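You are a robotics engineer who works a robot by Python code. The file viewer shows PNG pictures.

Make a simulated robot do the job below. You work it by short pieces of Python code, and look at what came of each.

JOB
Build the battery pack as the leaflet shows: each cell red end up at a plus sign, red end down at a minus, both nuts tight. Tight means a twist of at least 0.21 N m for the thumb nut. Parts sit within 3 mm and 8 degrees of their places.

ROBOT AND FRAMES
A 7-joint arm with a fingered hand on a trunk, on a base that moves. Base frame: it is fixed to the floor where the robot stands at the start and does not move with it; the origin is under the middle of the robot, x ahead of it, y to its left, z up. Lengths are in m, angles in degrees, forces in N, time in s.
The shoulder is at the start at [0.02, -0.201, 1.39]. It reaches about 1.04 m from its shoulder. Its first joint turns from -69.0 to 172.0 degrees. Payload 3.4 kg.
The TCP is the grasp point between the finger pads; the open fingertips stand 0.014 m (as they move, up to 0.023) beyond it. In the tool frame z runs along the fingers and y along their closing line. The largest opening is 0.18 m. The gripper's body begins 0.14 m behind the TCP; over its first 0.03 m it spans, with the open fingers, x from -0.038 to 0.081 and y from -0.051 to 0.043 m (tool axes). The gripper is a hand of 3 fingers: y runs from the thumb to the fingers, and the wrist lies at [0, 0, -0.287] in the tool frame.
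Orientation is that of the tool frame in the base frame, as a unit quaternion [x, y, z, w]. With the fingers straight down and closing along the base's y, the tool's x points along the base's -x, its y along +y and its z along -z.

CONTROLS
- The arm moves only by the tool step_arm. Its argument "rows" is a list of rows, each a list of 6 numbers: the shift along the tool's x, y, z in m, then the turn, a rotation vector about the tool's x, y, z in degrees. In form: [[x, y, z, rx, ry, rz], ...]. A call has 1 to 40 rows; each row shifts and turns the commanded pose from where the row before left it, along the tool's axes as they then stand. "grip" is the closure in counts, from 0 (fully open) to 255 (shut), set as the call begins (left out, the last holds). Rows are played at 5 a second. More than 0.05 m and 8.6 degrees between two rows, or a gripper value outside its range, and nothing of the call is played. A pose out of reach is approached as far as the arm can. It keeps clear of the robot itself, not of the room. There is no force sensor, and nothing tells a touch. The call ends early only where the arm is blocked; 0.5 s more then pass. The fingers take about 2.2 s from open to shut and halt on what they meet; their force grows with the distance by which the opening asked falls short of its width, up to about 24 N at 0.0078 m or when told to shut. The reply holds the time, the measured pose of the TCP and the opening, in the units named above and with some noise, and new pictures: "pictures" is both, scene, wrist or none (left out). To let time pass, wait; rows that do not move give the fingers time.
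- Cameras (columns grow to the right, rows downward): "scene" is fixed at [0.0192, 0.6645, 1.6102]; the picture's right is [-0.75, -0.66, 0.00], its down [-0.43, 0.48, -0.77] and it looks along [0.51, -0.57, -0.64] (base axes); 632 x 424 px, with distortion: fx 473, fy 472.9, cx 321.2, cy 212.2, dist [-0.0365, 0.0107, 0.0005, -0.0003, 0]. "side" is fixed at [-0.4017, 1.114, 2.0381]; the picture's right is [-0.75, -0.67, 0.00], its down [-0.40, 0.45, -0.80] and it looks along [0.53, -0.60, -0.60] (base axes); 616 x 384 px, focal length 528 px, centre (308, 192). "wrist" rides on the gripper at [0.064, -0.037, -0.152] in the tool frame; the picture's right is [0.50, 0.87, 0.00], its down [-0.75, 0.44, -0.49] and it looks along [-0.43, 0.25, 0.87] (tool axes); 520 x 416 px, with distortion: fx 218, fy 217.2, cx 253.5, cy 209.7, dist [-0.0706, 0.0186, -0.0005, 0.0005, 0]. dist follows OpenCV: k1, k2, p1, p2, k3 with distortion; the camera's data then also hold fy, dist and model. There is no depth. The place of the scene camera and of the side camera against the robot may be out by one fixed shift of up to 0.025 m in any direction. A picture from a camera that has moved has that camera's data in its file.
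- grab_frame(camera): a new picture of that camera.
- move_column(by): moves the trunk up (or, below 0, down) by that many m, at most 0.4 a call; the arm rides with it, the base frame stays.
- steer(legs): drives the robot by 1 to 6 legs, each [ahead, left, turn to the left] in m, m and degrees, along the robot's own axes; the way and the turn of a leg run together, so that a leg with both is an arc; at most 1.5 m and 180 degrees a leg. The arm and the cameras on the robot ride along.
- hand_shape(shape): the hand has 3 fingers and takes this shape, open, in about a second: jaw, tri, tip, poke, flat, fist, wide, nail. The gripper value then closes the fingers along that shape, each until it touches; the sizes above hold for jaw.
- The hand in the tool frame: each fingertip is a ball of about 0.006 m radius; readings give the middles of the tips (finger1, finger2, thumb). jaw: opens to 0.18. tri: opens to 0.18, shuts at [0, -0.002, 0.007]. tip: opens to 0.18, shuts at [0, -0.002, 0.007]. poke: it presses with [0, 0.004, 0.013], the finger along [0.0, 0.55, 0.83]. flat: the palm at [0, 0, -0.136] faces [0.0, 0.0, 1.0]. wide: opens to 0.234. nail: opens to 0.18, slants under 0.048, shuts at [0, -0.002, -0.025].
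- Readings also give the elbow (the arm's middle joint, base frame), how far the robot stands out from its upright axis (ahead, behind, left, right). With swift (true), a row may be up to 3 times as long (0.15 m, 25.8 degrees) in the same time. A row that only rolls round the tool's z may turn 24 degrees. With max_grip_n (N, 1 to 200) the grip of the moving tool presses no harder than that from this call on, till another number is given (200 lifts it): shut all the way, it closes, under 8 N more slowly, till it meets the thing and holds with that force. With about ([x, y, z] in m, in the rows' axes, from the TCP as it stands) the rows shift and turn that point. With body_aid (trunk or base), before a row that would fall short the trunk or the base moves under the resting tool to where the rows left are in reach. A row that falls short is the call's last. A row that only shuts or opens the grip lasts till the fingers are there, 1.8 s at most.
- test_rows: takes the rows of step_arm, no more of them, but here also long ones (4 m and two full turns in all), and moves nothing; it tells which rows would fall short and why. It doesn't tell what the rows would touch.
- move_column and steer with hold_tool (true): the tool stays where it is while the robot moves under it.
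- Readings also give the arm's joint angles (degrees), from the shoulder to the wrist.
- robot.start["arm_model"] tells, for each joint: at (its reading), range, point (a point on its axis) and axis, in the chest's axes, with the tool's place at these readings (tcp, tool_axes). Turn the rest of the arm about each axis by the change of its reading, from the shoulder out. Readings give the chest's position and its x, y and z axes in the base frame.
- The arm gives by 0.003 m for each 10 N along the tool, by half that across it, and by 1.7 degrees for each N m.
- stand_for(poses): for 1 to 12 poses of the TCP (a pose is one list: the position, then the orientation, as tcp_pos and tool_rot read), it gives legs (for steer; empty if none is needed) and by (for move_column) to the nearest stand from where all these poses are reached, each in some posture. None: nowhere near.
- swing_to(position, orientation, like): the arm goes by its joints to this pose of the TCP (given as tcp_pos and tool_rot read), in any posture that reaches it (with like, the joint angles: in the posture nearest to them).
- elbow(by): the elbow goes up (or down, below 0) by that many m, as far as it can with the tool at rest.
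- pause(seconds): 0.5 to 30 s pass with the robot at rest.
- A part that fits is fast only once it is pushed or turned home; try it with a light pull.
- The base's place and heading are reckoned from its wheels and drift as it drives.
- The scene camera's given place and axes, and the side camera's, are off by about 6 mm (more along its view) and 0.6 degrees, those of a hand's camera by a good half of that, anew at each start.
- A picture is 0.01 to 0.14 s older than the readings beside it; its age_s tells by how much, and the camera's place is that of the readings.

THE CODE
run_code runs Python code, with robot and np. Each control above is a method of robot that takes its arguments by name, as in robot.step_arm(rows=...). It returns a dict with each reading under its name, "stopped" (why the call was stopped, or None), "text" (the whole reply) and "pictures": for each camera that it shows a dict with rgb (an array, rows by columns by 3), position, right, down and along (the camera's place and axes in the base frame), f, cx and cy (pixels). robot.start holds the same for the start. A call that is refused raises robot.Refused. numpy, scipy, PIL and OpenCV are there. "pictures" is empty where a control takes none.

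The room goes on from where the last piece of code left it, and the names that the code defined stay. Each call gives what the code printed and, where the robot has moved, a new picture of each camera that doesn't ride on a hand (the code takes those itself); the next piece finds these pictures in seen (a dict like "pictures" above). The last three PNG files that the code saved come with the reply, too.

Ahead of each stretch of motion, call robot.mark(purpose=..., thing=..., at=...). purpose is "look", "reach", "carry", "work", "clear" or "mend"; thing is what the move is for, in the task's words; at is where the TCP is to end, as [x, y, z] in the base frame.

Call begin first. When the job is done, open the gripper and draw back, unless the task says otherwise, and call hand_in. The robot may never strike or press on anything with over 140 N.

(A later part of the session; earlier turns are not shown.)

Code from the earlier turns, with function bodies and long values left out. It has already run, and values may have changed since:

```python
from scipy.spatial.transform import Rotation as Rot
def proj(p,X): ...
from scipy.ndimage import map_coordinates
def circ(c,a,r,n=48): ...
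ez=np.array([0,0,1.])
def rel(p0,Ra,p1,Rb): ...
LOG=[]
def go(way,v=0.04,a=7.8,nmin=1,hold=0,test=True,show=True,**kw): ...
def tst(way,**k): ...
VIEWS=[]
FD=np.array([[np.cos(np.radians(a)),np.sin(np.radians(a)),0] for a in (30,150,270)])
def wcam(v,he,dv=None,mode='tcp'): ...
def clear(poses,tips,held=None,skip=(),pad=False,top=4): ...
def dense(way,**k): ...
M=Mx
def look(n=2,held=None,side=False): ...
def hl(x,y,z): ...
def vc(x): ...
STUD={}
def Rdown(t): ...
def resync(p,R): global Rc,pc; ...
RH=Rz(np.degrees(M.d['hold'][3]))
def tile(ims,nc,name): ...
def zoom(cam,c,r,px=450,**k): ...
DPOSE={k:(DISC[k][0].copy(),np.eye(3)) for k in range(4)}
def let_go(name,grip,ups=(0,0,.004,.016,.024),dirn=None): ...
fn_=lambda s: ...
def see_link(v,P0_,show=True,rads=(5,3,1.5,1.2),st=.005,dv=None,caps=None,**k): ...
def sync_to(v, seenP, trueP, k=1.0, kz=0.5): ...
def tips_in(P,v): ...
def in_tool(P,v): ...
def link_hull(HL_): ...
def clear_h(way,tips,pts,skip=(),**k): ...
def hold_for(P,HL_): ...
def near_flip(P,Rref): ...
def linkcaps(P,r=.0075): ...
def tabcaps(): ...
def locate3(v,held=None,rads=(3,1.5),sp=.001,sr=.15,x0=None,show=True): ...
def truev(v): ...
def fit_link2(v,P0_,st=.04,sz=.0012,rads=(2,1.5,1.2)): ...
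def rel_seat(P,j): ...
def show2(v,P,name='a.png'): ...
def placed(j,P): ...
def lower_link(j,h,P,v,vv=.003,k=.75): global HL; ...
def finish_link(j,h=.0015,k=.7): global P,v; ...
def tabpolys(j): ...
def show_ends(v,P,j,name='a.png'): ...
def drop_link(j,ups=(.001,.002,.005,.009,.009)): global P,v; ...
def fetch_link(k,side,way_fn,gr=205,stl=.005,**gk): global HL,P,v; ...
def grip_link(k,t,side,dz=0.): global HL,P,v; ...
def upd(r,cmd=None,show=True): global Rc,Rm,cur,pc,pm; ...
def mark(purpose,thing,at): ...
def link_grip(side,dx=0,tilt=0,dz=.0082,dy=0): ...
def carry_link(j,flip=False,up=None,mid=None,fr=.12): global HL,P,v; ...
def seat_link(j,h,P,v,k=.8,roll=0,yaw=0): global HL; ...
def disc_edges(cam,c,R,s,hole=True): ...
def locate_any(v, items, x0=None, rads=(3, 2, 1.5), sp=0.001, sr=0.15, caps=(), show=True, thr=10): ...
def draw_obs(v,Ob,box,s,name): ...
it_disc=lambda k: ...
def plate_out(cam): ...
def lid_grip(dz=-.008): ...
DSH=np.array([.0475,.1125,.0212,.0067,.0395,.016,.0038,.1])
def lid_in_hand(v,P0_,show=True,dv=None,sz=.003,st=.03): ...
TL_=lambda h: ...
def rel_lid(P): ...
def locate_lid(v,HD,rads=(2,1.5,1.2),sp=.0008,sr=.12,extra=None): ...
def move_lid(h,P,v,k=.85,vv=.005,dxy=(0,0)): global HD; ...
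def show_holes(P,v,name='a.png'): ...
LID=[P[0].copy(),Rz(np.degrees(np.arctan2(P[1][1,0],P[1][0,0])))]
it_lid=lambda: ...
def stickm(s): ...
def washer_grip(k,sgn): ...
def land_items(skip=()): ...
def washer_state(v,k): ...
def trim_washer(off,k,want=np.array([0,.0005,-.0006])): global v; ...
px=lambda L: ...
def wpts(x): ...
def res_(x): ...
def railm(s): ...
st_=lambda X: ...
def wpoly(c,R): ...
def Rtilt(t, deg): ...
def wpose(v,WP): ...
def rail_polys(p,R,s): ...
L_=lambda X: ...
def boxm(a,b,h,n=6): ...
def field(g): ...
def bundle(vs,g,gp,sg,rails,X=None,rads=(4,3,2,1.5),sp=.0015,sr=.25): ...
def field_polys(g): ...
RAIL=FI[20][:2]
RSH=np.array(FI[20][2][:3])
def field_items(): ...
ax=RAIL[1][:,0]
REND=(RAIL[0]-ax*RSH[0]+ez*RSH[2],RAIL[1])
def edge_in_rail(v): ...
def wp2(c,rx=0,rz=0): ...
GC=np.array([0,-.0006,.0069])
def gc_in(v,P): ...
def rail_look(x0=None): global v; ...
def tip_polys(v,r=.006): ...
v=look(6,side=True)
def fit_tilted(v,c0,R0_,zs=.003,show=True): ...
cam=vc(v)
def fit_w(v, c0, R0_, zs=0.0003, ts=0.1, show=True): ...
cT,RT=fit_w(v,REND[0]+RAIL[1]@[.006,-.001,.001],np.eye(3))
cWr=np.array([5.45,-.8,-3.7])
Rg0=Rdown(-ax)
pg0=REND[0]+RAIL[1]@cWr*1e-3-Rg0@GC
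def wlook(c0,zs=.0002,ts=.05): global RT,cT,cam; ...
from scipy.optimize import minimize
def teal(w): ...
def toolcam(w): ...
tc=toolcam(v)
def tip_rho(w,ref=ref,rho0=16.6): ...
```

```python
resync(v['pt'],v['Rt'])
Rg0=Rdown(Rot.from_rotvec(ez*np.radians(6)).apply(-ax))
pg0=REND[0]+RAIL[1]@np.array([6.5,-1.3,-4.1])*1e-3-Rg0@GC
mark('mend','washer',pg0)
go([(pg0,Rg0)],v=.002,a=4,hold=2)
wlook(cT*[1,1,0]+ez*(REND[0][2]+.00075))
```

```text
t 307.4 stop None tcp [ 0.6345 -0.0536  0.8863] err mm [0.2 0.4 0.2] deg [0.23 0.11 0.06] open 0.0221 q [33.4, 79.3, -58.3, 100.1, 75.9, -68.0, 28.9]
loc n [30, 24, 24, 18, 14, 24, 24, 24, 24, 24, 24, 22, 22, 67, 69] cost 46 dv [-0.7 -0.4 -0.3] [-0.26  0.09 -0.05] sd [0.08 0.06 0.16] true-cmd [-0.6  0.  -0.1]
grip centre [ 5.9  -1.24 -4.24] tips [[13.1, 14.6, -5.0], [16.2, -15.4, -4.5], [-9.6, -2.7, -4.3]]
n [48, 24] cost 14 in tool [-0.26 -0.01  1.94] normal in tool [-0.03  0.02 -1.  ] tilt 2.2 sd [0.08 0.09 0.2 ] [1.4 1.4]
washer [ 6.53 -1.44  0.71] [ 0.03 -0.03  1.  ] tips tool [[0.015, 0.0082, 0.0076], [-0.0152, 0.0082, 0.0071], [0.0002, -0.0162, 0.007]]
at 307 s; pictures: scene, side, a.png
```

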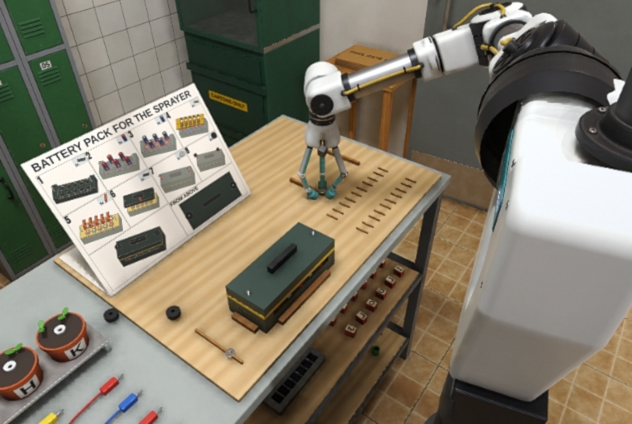

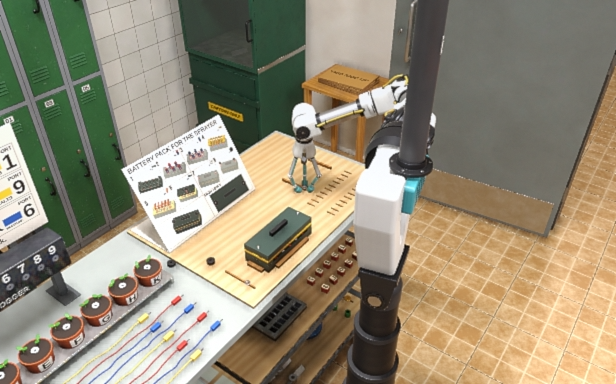

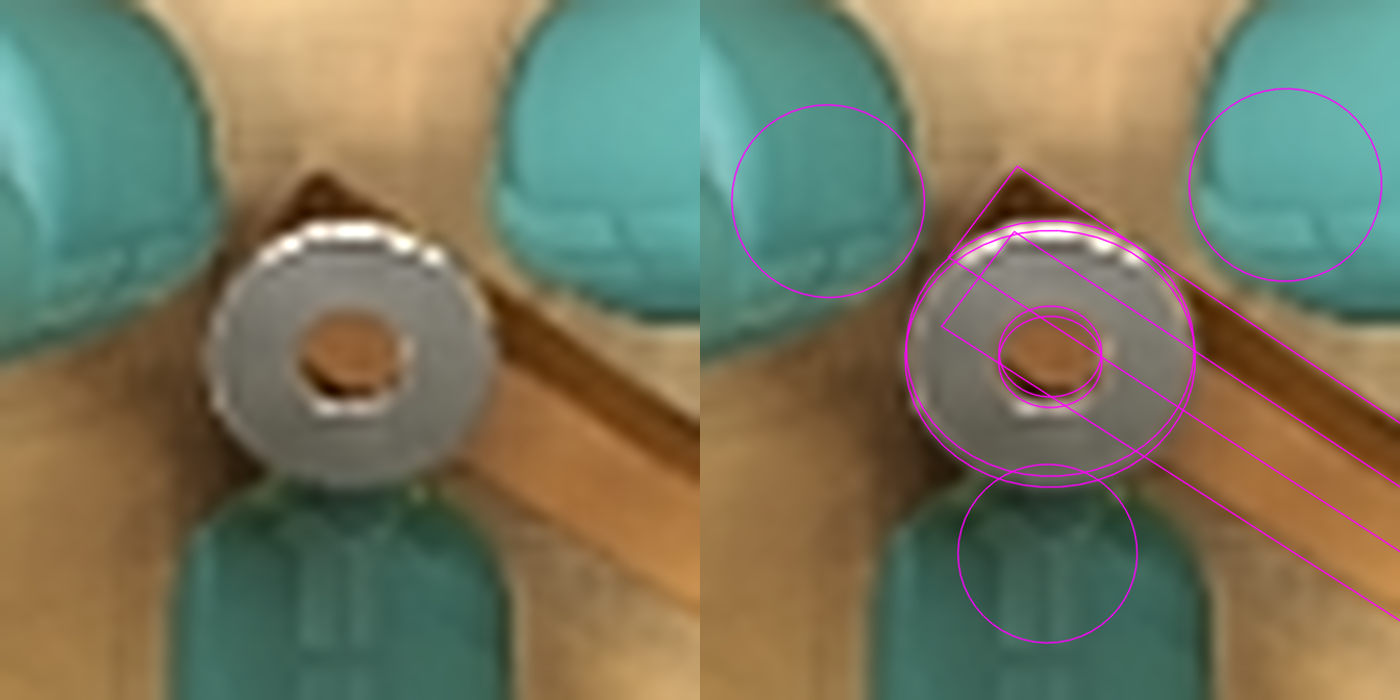

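```python
resync(v['pt'],v['Rt'])
r=upd(robot.step_arm(rows=[[0]*6]*5,grip=235,max_grip_n=1),(pc,Rc))
wlook(cT*[1,1,0]+ez*(REND[0][2]+.00075),zs=.0005,ts=.15)
print(np.round(tip_rho(v),2))
```

```text
t 310.2 stop None tcp [ 0.6349 -0.0539  0.8865] err mm [1.1 0.1 0.5] deg [ 0.26 -0.09  0.05] open 0.0172 q [33.5, 79.3, -58.3, 100.2, 75.8, -68.0, 29.0]
loc n [30, 24, 24, 20, 6, 6, 12, 24, 24, 24, 24, 24, 24, 22, 20, 55, 67] cost 35 dv [-0.4 -0.3 -0.5] [-0.29  0.04  0.03] sd [0.09 0.06 0.16] true-cmd [ 0.7 -0.2  0. ]
grip centre [ 6.62 -1.52 -4.2 ] tips [[12.2, 10.0, -3.7], [16.3, -14.9, -4.7], [-6.4, -3.4, -4.4]]
n [48, 24] cost 17 in tool [-0.57  0.02  2.26] normal in tool [-0.03 -0.01 -1.  ] tilt 1.5 sd [0.16 0.18 0.48] [1.7 1.7]
washer [ 7.31 -2.02  0.44] [-0.   -0.03  1.  ] tips tool [[0.0109, 0.0062, 0.0064], [-0.0143, 0.0076, 0.0074], [-0.0005, -0.0137, 0.0071]]
[[13.85 -0.07  0.  ]
 [16.26  0.8   0.02]
 [12.36  0.07  0.  ]]
at 310 s; pictures: scene, side, a.png
```

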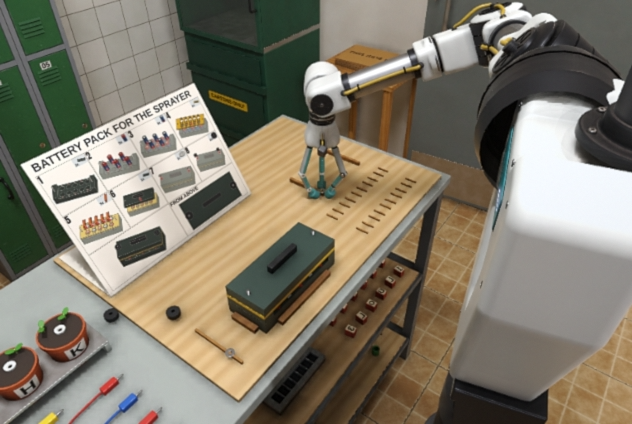

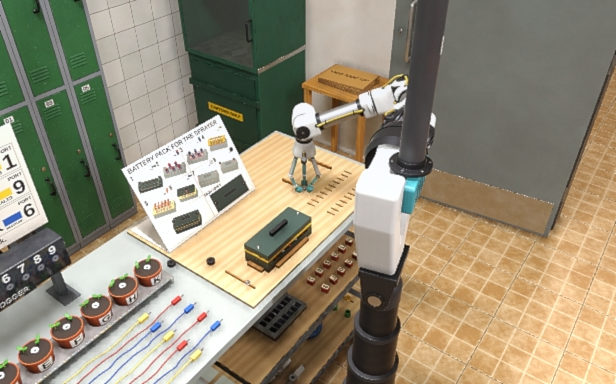

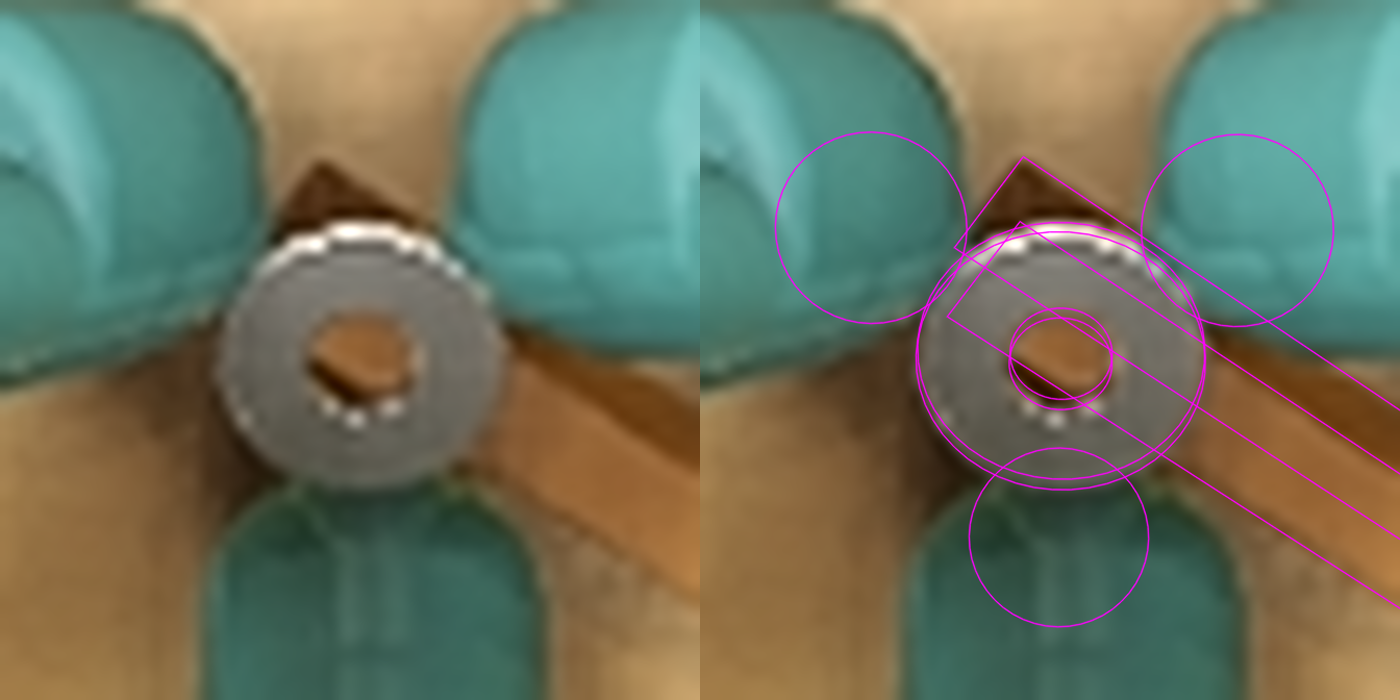

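```python
resync(v['pt'],v['Rt'])
T_=pc+v['tips']@Rc.T; a_=T_[0]-T_[2]; a_[2]=0; a_/=np.linalg.norm(a_)
dR=Rot.from_rotvec(a_*np.radians(2.2)).as_matrix()
if (dR@(T_[1]-T_[0]))[2]<(T_[1]-T_[0])[2]: dR=dR.T
p2=T_[0]+dR@(pc-T_[0])+ez*.0001
print(np.round((p2+v['tips']@(dR@Rc).T-T_)*1e3,2))
mark('mend','washer',p2)
go([(p2,dR@Rc)],v=.002,a=1.2,hold=4)
wlook(cT*[1,1,0]+ez*(REND[0][2]+.00075),zs=.0005,ts=.15)
print(np.round(tip_rho(v),2))
```

```text
[[ 0.    0.    0.1 ]
 [ 0.01 -0.02  0.97]
 [ 0.02 -0.02  0.1 ]]
t 311.5 stop None tcp [ 0.6344 -0.0538  0.8868] err mm [0.1 0.2 0.4] deg [ 0.07 -0.17 -0.03] open 0.0157 q [32.8, 79.8, -58.9, 102.4, 72.3, -67.4, 32.1]
loc n [24, 24, 24, 23, 7, 5, 6, 11, 24, 24, 24, 24, 24, 24, 24, 22, 54, 68] cost 38 dv [-0.4 -0.2 -0.4] [-0.26  0.07  0.06] sd [0.08 0.07 0.16] true-cmd [-0.3 -0.   0. ]
grip centre [ 6.3  -1.54 -3.83] tips [[11.9, 10.0, -3.6], [15.3, -13.2, -3.1], [-5.3, -3.2, -4.3]]
n [45, 24] cost 15 in tool [-1.06  0.53  2.56] normal in tool [-0.    0.02 -1.  ] tilt 2.2 sd [0.18 0.2  0.48] [1.8 1.8]
washer [ 7.45 -2.32  0.57] [0.   0.04 1.  ] tips tool [[0.0109, 0.0062, 0.0064], [-0.0126, 0.0071, 0.0068], [-0.0004, -0.0123, 0.0072]]
[[13.69 -0.13  0.01]
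 [15.63 -0.83  0.05]
 [12.08 -0.2   0.  ]]
at 312 s; pictures: scene, side, a.png
```

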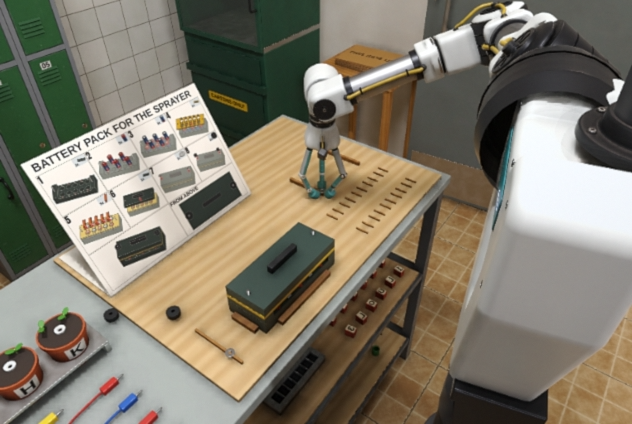

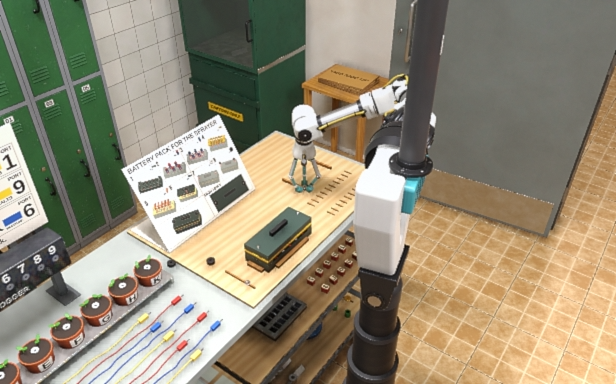

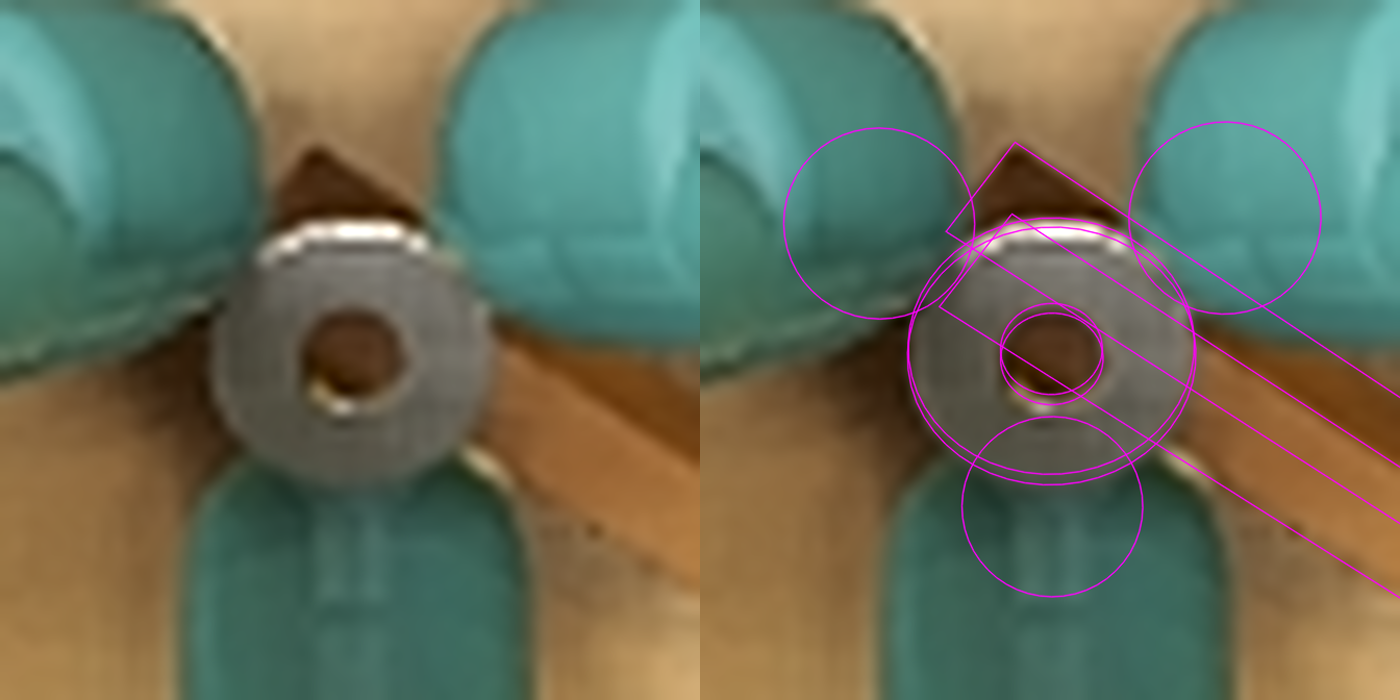

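```python
resync(v['pt'],v['Rt'])
mark('mend','washer',pc+ez*.012)
ups=[.0005,.0008,.001,.0015,.002,.0025,.0025,.0012]
r=upd(robot.step_arm(rows=[rel(pc,Rc,pc+ez*d,Rc) for d in ups]+[[0]*6]*2),(pc+ez*sum(ups),Rc))
rail_look(VIEWS[-1]['dv']*.6)
cT,RT=fit_w(v,v['pt']+v['Rt']@[-.0005,.0002,.002],np.eye(3),.0007,.2); cam=vc(v)
print(v['tips'].tolist()); print(np.round(tip_rho(v),2))
tile([zoom(cam,cT,.022,700),zoom(cam,cT,.022,700,polys=wpoly(cT,RT)+tip_polys(v))],2,'a.png')
```

```text
t 313.6 stop None tcp [ 0.6339 -0.0545  0.8993] err mm [-0.1 -0.5  0.9] deg [ 0.26 -0.07 -0.06] open 0.0157 q [33.2, 80.7, -58.3, 103.4, 73.0, -68.3, 32.1]
loc n [24, 24, 24, 24, 10, 14, 24, 24, 24, 24, 24, 24, 24, 24, 56, 71] cost 38 dv [-0.   0.  -1.3] [-0.24  0.01  0.07] sd [0.09 0.07 0.17] true-cmd [-0.1 -0.4 -0.4]
grip centre [ 6.14 -1.93  7.79] tips [[11.7, 9.6, 8.0], [15.1, -13.6, 8.5], [-5.4, -3.6, 7.3]]
n [46, 24] cost 15 in tool [-1.52  0.53  2.73] normal in tool [ 0.07 -0.03 -1.  ] tilt 7.0 sd [0.23 0.27 0.65] [2.3 2.3]
[[0.0109, 0.0062, 0.0064], [-0.0126, 0.0071, 0.0068], [-0.0004, -0.0123, 0.0072]]
[[13.25 -0.31  0.  ]
 [15.7  -0.76  0.05]
 [12.22 -0.41  0.  ]]
at 314 s; pictures: scene, side, a.png
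```

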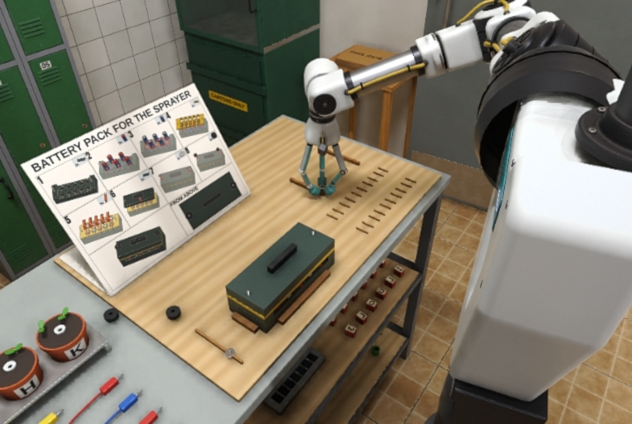

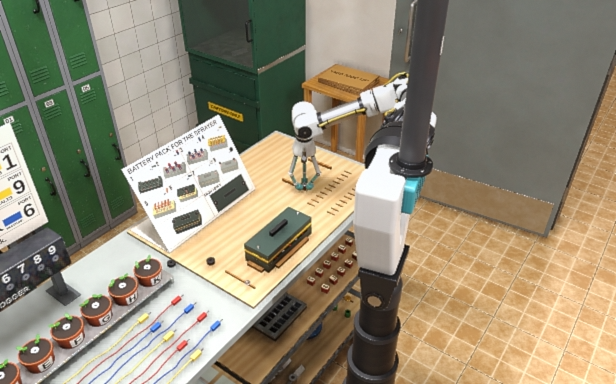

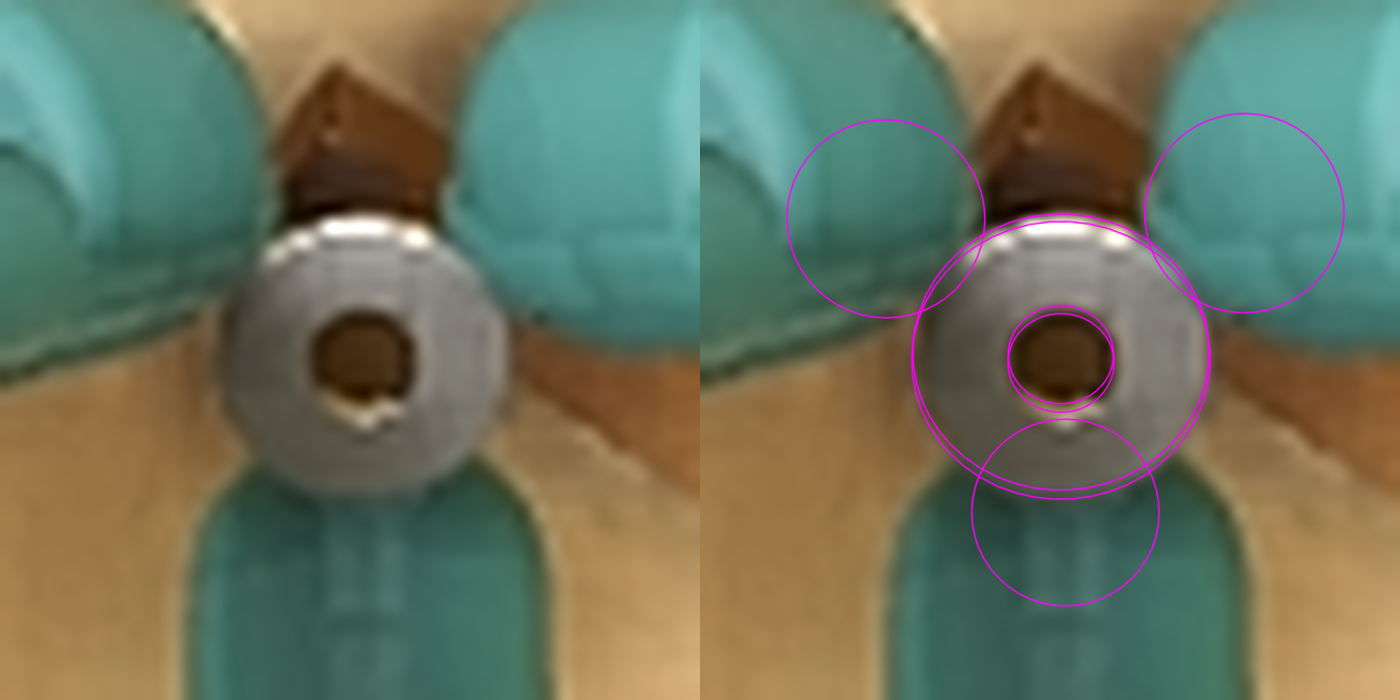

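```python
DPOSE.pop(0,None)
resync(v['pt'],v['Rt'])
def studtop(s): return hl(0,s*.1,.0505)
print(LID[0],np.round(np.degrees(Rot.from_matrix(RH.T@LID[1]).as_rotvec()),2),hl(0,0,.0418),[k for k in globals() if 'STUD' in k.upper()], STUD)
WC=np.array([-.0012,.0003,.0021])
Rs0=Rg0
ps0=hl(0,-.1,.0418)+ez*.0133-Rs0@(WC*[1,1,0])
way=[(pc+ez*.04+(ps0-pc)*[.08,.08,0],Rc),(ps0+ez*.028-(ps0-pc)*[.3,.3,0],Rs0),(ps0+ez*.018-(ps0-pc)*[.03,.03,0],Rs0),(ps0+ez*.005,Rs0,.007)]
print(clear(dense(way,v=.024),v['tips'])); tst(way,v=.024)
```

```text
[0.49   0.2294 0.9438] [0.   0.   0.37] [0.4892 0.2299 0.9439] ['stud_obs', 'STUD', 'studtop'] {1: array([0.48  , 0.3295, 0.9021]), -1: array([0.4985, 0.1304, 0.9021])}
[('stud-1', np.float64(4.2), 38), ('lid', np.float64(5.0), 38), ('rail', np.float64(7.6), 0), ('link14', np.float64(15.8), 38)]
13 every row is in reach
at 314 s; pictures: scene, side
```

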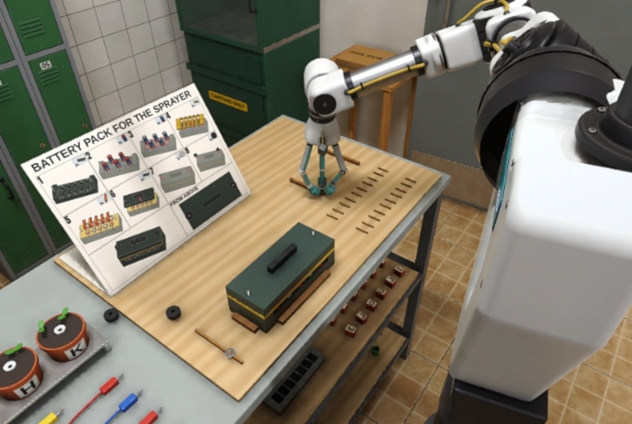

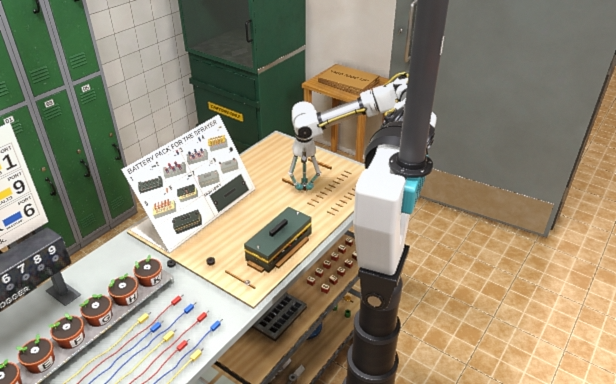

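```python
mark('carry','washer',ps0)
way=[(pc+ez*.045+(ps0-pc)*[.08,.08,0],Rc),(ps0+ez*.032-(ps0-pc)*[.35,.35,0],Rs0),(ps0+ez*.026,Rs0,.016)]
print(clear(dense(way,v=.022),v['tips']))
go(way,v=.022,hold=1)
v=look(5)
locate_any(v,[it_lid()]+field_items(),thr=8,sp=.0015,sr=.25,rads=(3,2,1.5,1.3))
cT,RT=fit_w(v,v['pt']+v['Rt']@WC,np.eye(3),.0007,.2); cam=vc(v)
print(v['tips'].tolist())
def stud_polys(s): return [circ(studtop(s),ez,.002),circ(studtop(s)-ez*.001,ez,.003),circ(hl(0,s*.1,.0418),ez,.003)]
tile([zoom(cam,cT,.028,700,gamma=.8),zoom(cam,cT,.028,700,polys=wpoly(cT,RT)+stud_polys(-1),gamma=.8)],2,'a.png')
draw_obs(v,locate_any.Ob,(0,0,520,416),2,'b.png')
```

```text
[('rail', np.float64(7.2), 0), ('board', np.float64(16.6), 0), ('stud-1', np.float64(19.3), 41), ('lid', np.float64(26.0), 41)]
t 316.9 stop None tcp [0.4996 0.1312 0.9858] err mm [ 1.5 -0.2  2.6] deg [ 0.25 -0.06 -0.1 ] open 0.0156 q [34.8, 79.5, -54.6, 138.6, 69.5, -84.0, 65.5]
loc n [129, 24, 24, 24, 24, 24, 24, 24, 24, 16, 9, 16, 13, 6, 39, 72] cost 127 dv [-0.2 -0.3  0.8] [ 0.14 -0.06  0.29] sd [0.08 0.1  0.16] true-cmd [ 1.3 -0.5  3.4]
n [48, 24] cost 12 in tool [-1.54  0.63  2.53] normal in tool [ 0.03 -0.01 -1.  ] tilt 1.4 sd [0.21 0.24 0.65] [1.9 1.9]
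[[0.0107, 0.0059, 0.007], [-0.0126, 0.0071, 0.0068], [-0.0004, -0.0123, 0.0072]]
at 317 s; pictures: scene, side, a.png, b.png
```

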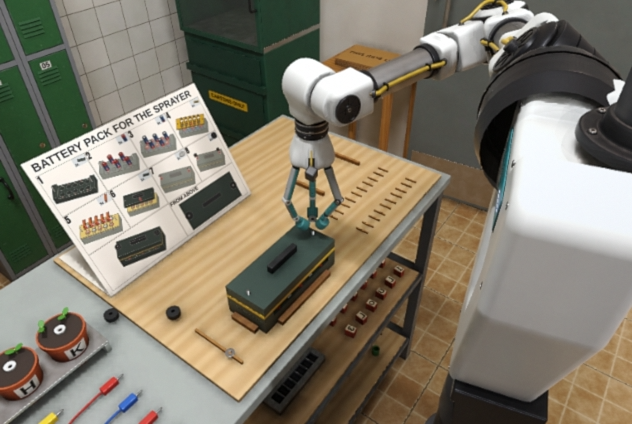

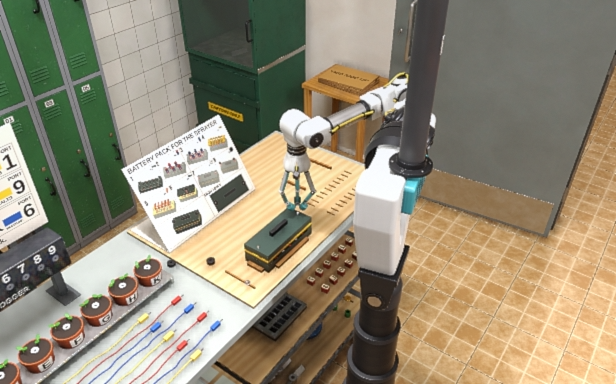

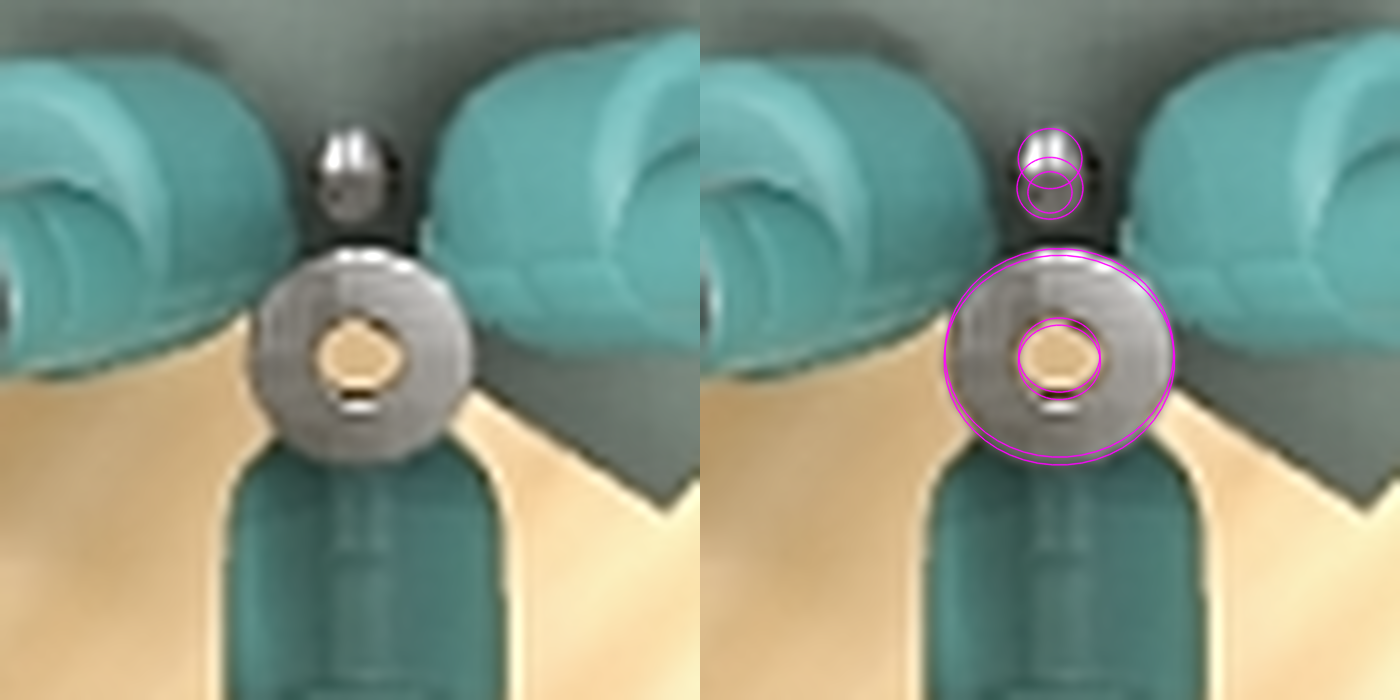

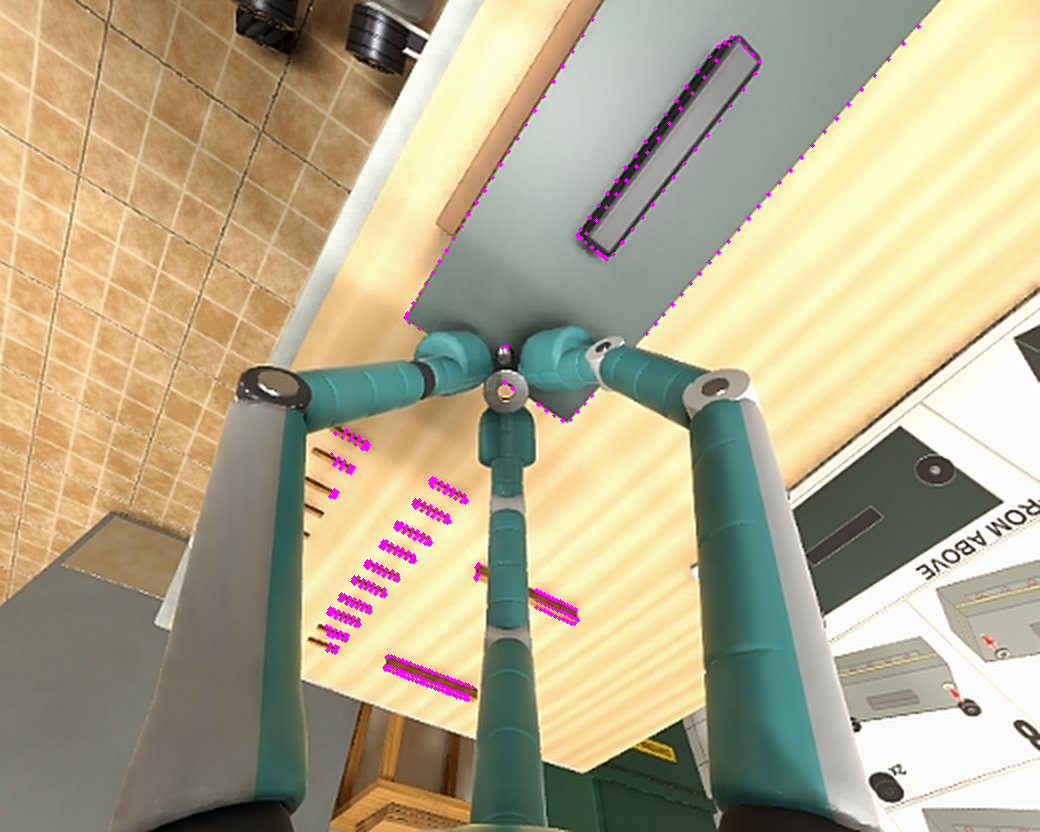

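```python
def lid_loc(v,x0=None,extra=()):
    cw_=v['p']+v['R']@WC
    return locate_any(v,[it_lid()]+list(extra),x0=x0,thr=8,sp=.0015,sr=.2,rads=(3,2,1.5,1.3),caps=[(cw_,cw_+ez*1e-4,.0095)])
lid_loc(v)
cam=vc(v)
tile([zoom(cam,studtop(-1),.008,700,gamma=.7),zoom(cam,studtop(-1),.008,700,polys=stud_polys(-1)+[circ(LID[0]+LID[1]@[0,-DSH[7],0],ez,DSH[6])],gamma=.7)],2,'a.png')
print(DSH)
print('hand over final',np.round(RH.T@(v['pt']-ps0)*1e3,2))
```

```text
loc n [127] cost 34 dv [-0.4 -0.6  0.3] [ 0.14 -0.27  0.21] sd [0.15 0.15 0.28] true-cmd [ 1.1 -0.8  2.9]
[0.0475 0.1125 0.0212 0.0067 0.0395 0.016  0.0038 0.1   ]
hand over final [ 1.02 -0.9  28.9 ]
at 317 s; pictures: a.png
```

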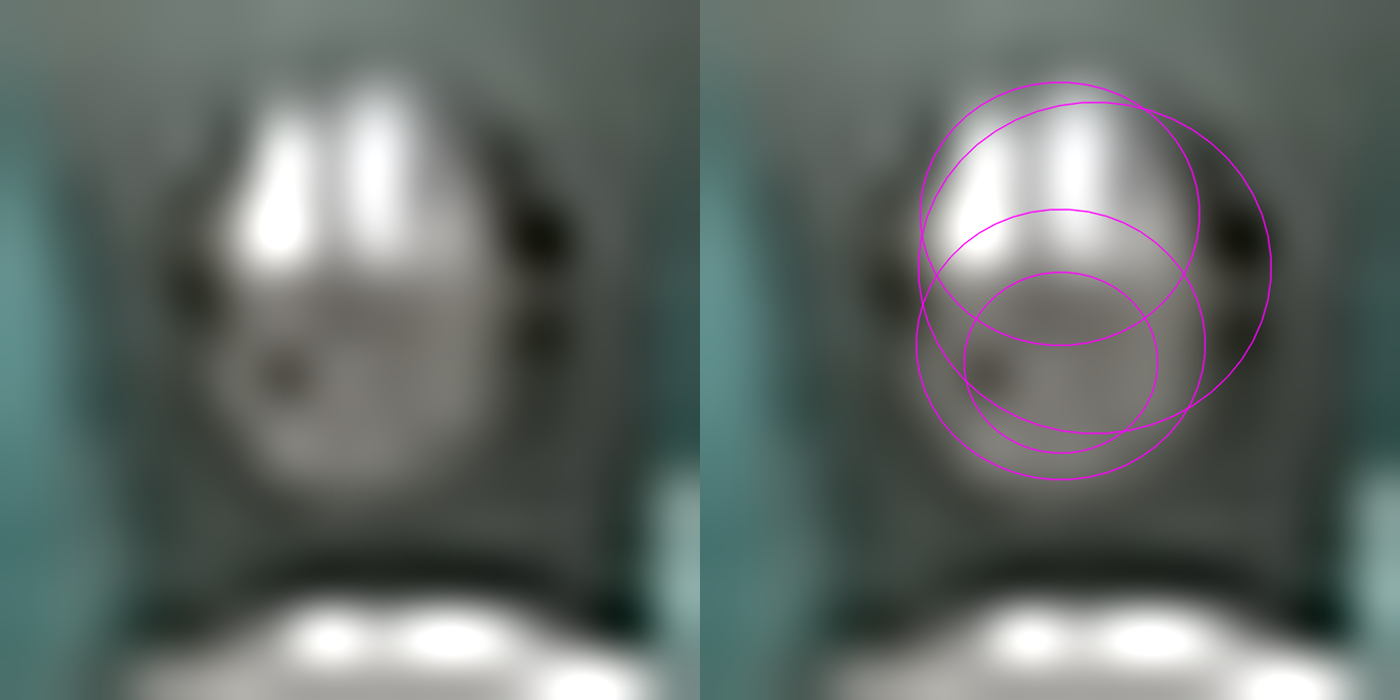

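```python
WC=np.array([-.0013,.0005,.002]); AIM=np.array([-.0009,.0003,0])
rt=cam['right']*[1,1,0]; rt/=np.linalg.norm(rt); dn=cam['down']*[1,1,0]; dn/=np.linalg.norm(dn)
ST={-1:studtop(-1)-rt*.0002+dn*.00025,1:studtop(1)}
def final_pose(s,R,aim): return np.r_[ST[s][:2],LID[0][2]+.0132]-R@aim
ps0=final_pose(-1,Rs0,AIM)
resync(v['pt'],v['Rt'])
go([(ps0+ez*.0015,Rs0)],v=.007,hold=1)
def stud_look(s,ps):
    global v,cam,cT,RT
    x0=VIEWS[-1]['dv']*.5; v=look(5); lid_loc(v,x0)
    cT,RT=fit_w(v,v['pt']+v['Rt']@WC,np.eye(3),.0004,.2); cam=vc(v)
    print('hand over final',np.round(RH.T@(v['pt']-ps)*1e3,2),'washer vs stud tip',np.round(RH.T@(cT-ST[s])*1e3,2),'tips',v['tips'].tolist())
    sp=[circ(ST[s],ez,.002),circ(ST[s]-ez*.001,ez,.003)]
    tile([zoom(cam,cT,.018,700,gamma=.8),zoom(cam,cT,.018,700,polys=wpoly(cT,RT)+sp,gamma=.8)],2,'a.png')
stud_look(-1,ps0)
```

```text
t 318.2 stop None tcp [0.4979 0.1321 0.9592] err mm [-0.2  1.3  0.7] deg [-0.05  0.48  0.06] open 0.0157 q [35.2, 78.3, -59.3, 136.9, 66.2, -81.8, 65.7]
loc n [120] cost 43 dv [-1.5 -0.6 -0.4] [ 0.33 -0.6   0.18] sd [0.11 0.11 0.25] true-cmd [-1.7  0.7  0.3]
n [48, 24] cost 17 in tool [-1.37  0.58  2.26] normal in tool [ 0.07 -0.01 -1.  ] tilt 3.6 sd [0.14 0.15 0.39] [2.1 2.2]
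hand over final [-1.62  0.84  1.79] washer vs stud tip [-1.28  0.42  3.98] tips [[0.0107, 0.0059, 0.007], [-0.0126, 0.0071, 0.0068], [-0.0004, -0.0123, 0.0072]]
at 318 s; pictures: scene, side, a.png
```

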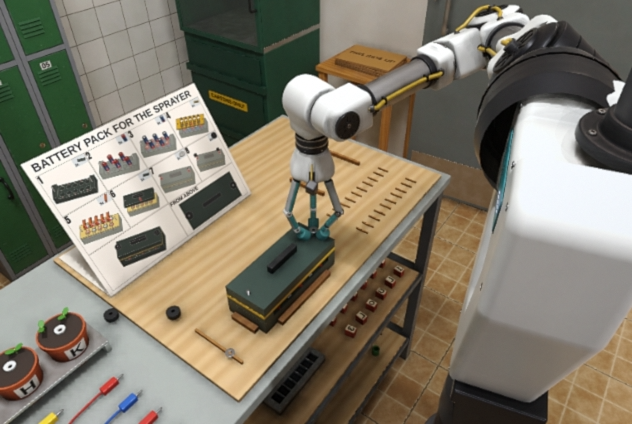

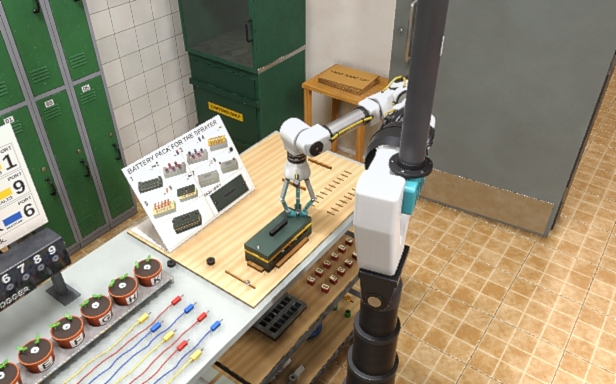

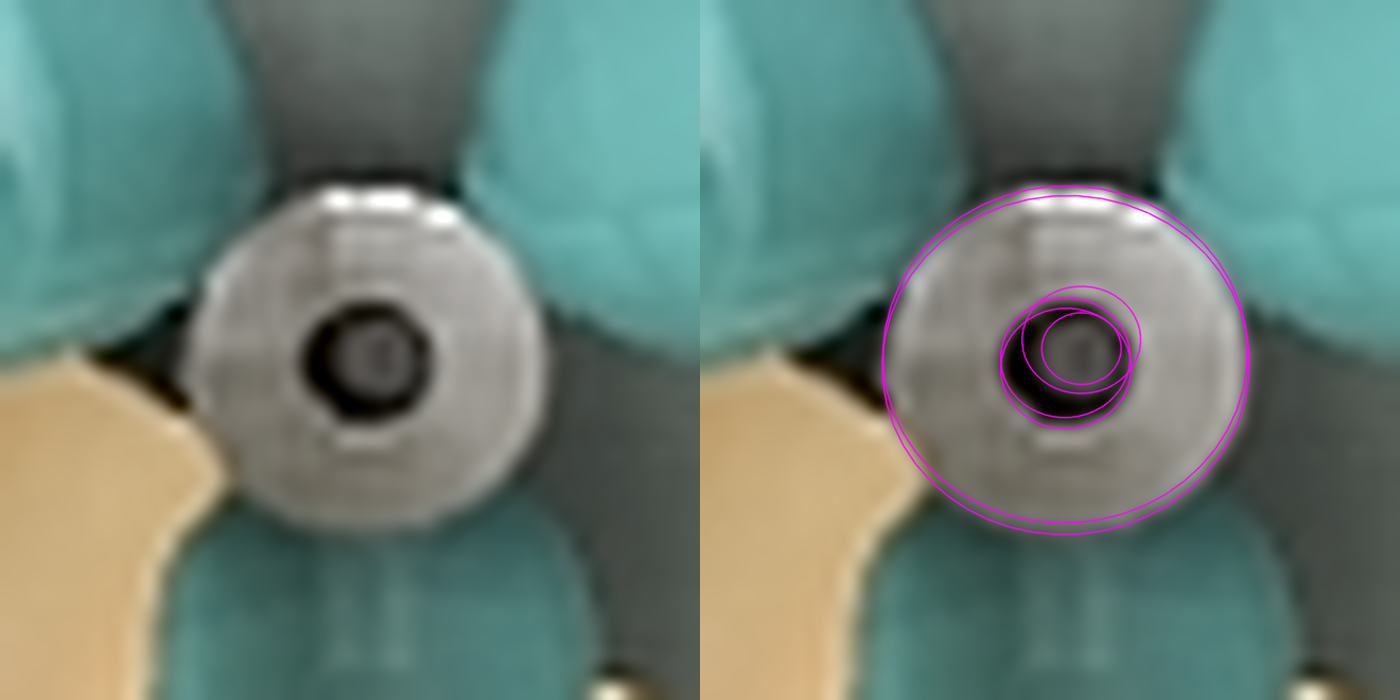

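```python
resync(v['pt'],v['Rt'])
d=(ps0+ez*.0005-pc)*[.9,.9,1]
go([(pc+d,Rc)],v=.002,hold=2)
stud_look(-1,ps0)
```

```text
t 319.0 stop None tcp [0.4978 0.1319 0.9584] err mm [-0.2  1.   0.9] deg [-0.33  0.6  -0.18] open 0.0158 q [35.2, 78.2, -59.2, 136.6, 66.3, -81.8, 65.5]
loc n [118] cost 40 dv [-0.4  0.  -0. ] [ 0.28 -0.67  0.19] sd [0.11 0.11 0.25] true-cmd [-0.5  1.   0.8]
n [48, 24] cost 17 in tool [-2.04  0.47  2.2 ] normal in tool [-0.02 -0.04 -1.  ] tilt 3.0 sd [0.14 0.15 0.39] [1.7 1.8]
hand over final [-0.6   1.17  1.33] washer vs stud tip [-0.29  0.07  3.58] tips [[0.0103, 0.0051, 0.0063], [-0.0126, 0.0071, 0.0068], [-0.0004, -0.0123, 0.0072]]
at 319 s; pictures: scene, side, a.png
```

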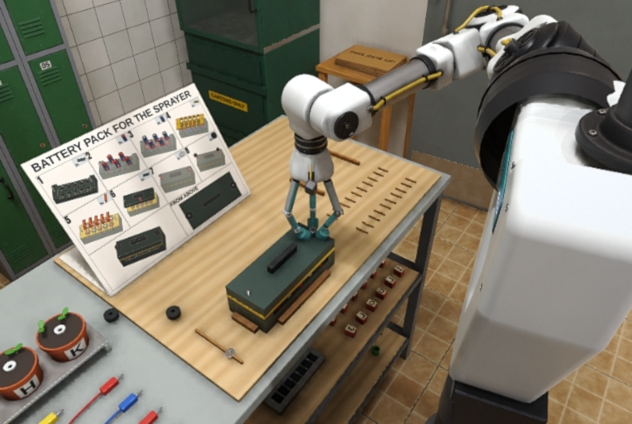

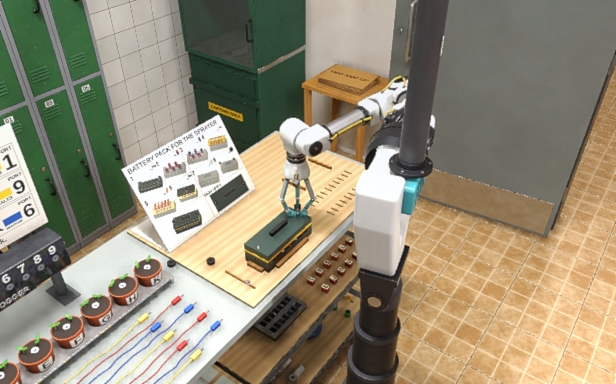

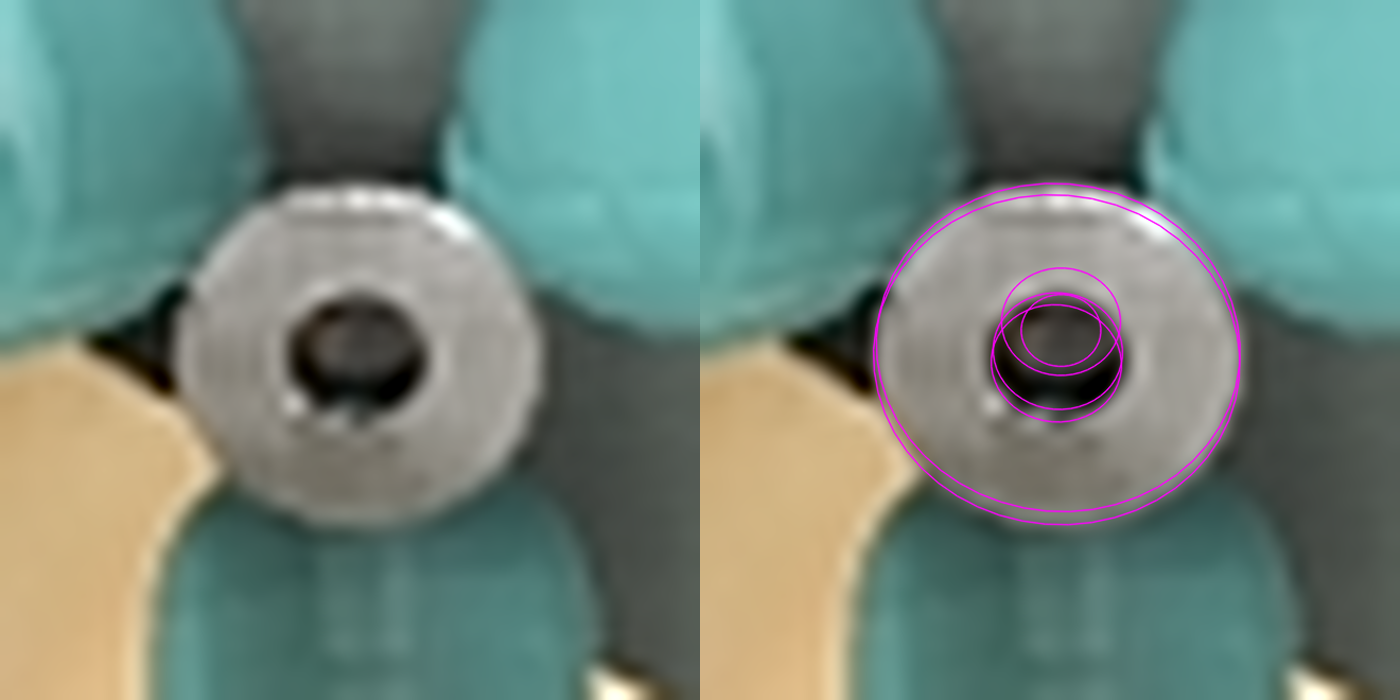

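```python
resync(v['pt'],v['Rt'])
ps0=final_pose(-1,Rs0,np.array([-.0011,.0002,0]))
d=(ps0+ez*.0018-pc)
print(RH.T@d*1e3)
go([(pc+ez*.0006+d*[.2,.2,0],Rc),(pc+d*[.7,.7,1],Rc)],v=.0006,hold=2)
stud_look(-1,ps0)
```

```text
[ 0.6751 -0.9592  0.4687]
t 320.1 stop None tcp [0.4998 0.1313 0.9578] err mm [ 1.8  0.  -1. ] deg [-0.28  0.67 -0.19] open 0.0159 q [35.2, 78.3, -59.2, 136.5, 66.4, -81.6, 65.3]
loc n [118] cost 40 dv [-1.9 -0.4  0.4] [ 0.35 -0.66  0.2 ] sd [0.11 0.11 0.25] true-cmd [-0.1 -0.4 -0.6]
n [48, 24] cost 15 in tool [-2.05  0.49  2.2 ] normal in tool [-0.02 -0.05 -1.  ] tilt 3.3 sd [0.14 0.15 0.39] [1.7 1.8]
hand over final [-0.33 -0.11  1.2 ] washer vs stud tip [ 0.07 -1.01  3.44] tips [[0.0103, 0.0051, 0.0063], [-0.0126, 0.0071, 0.0068], [-0.0004, -0.0123, 0.0072]]
at 320 s; pictures: scene, side, a.png
```

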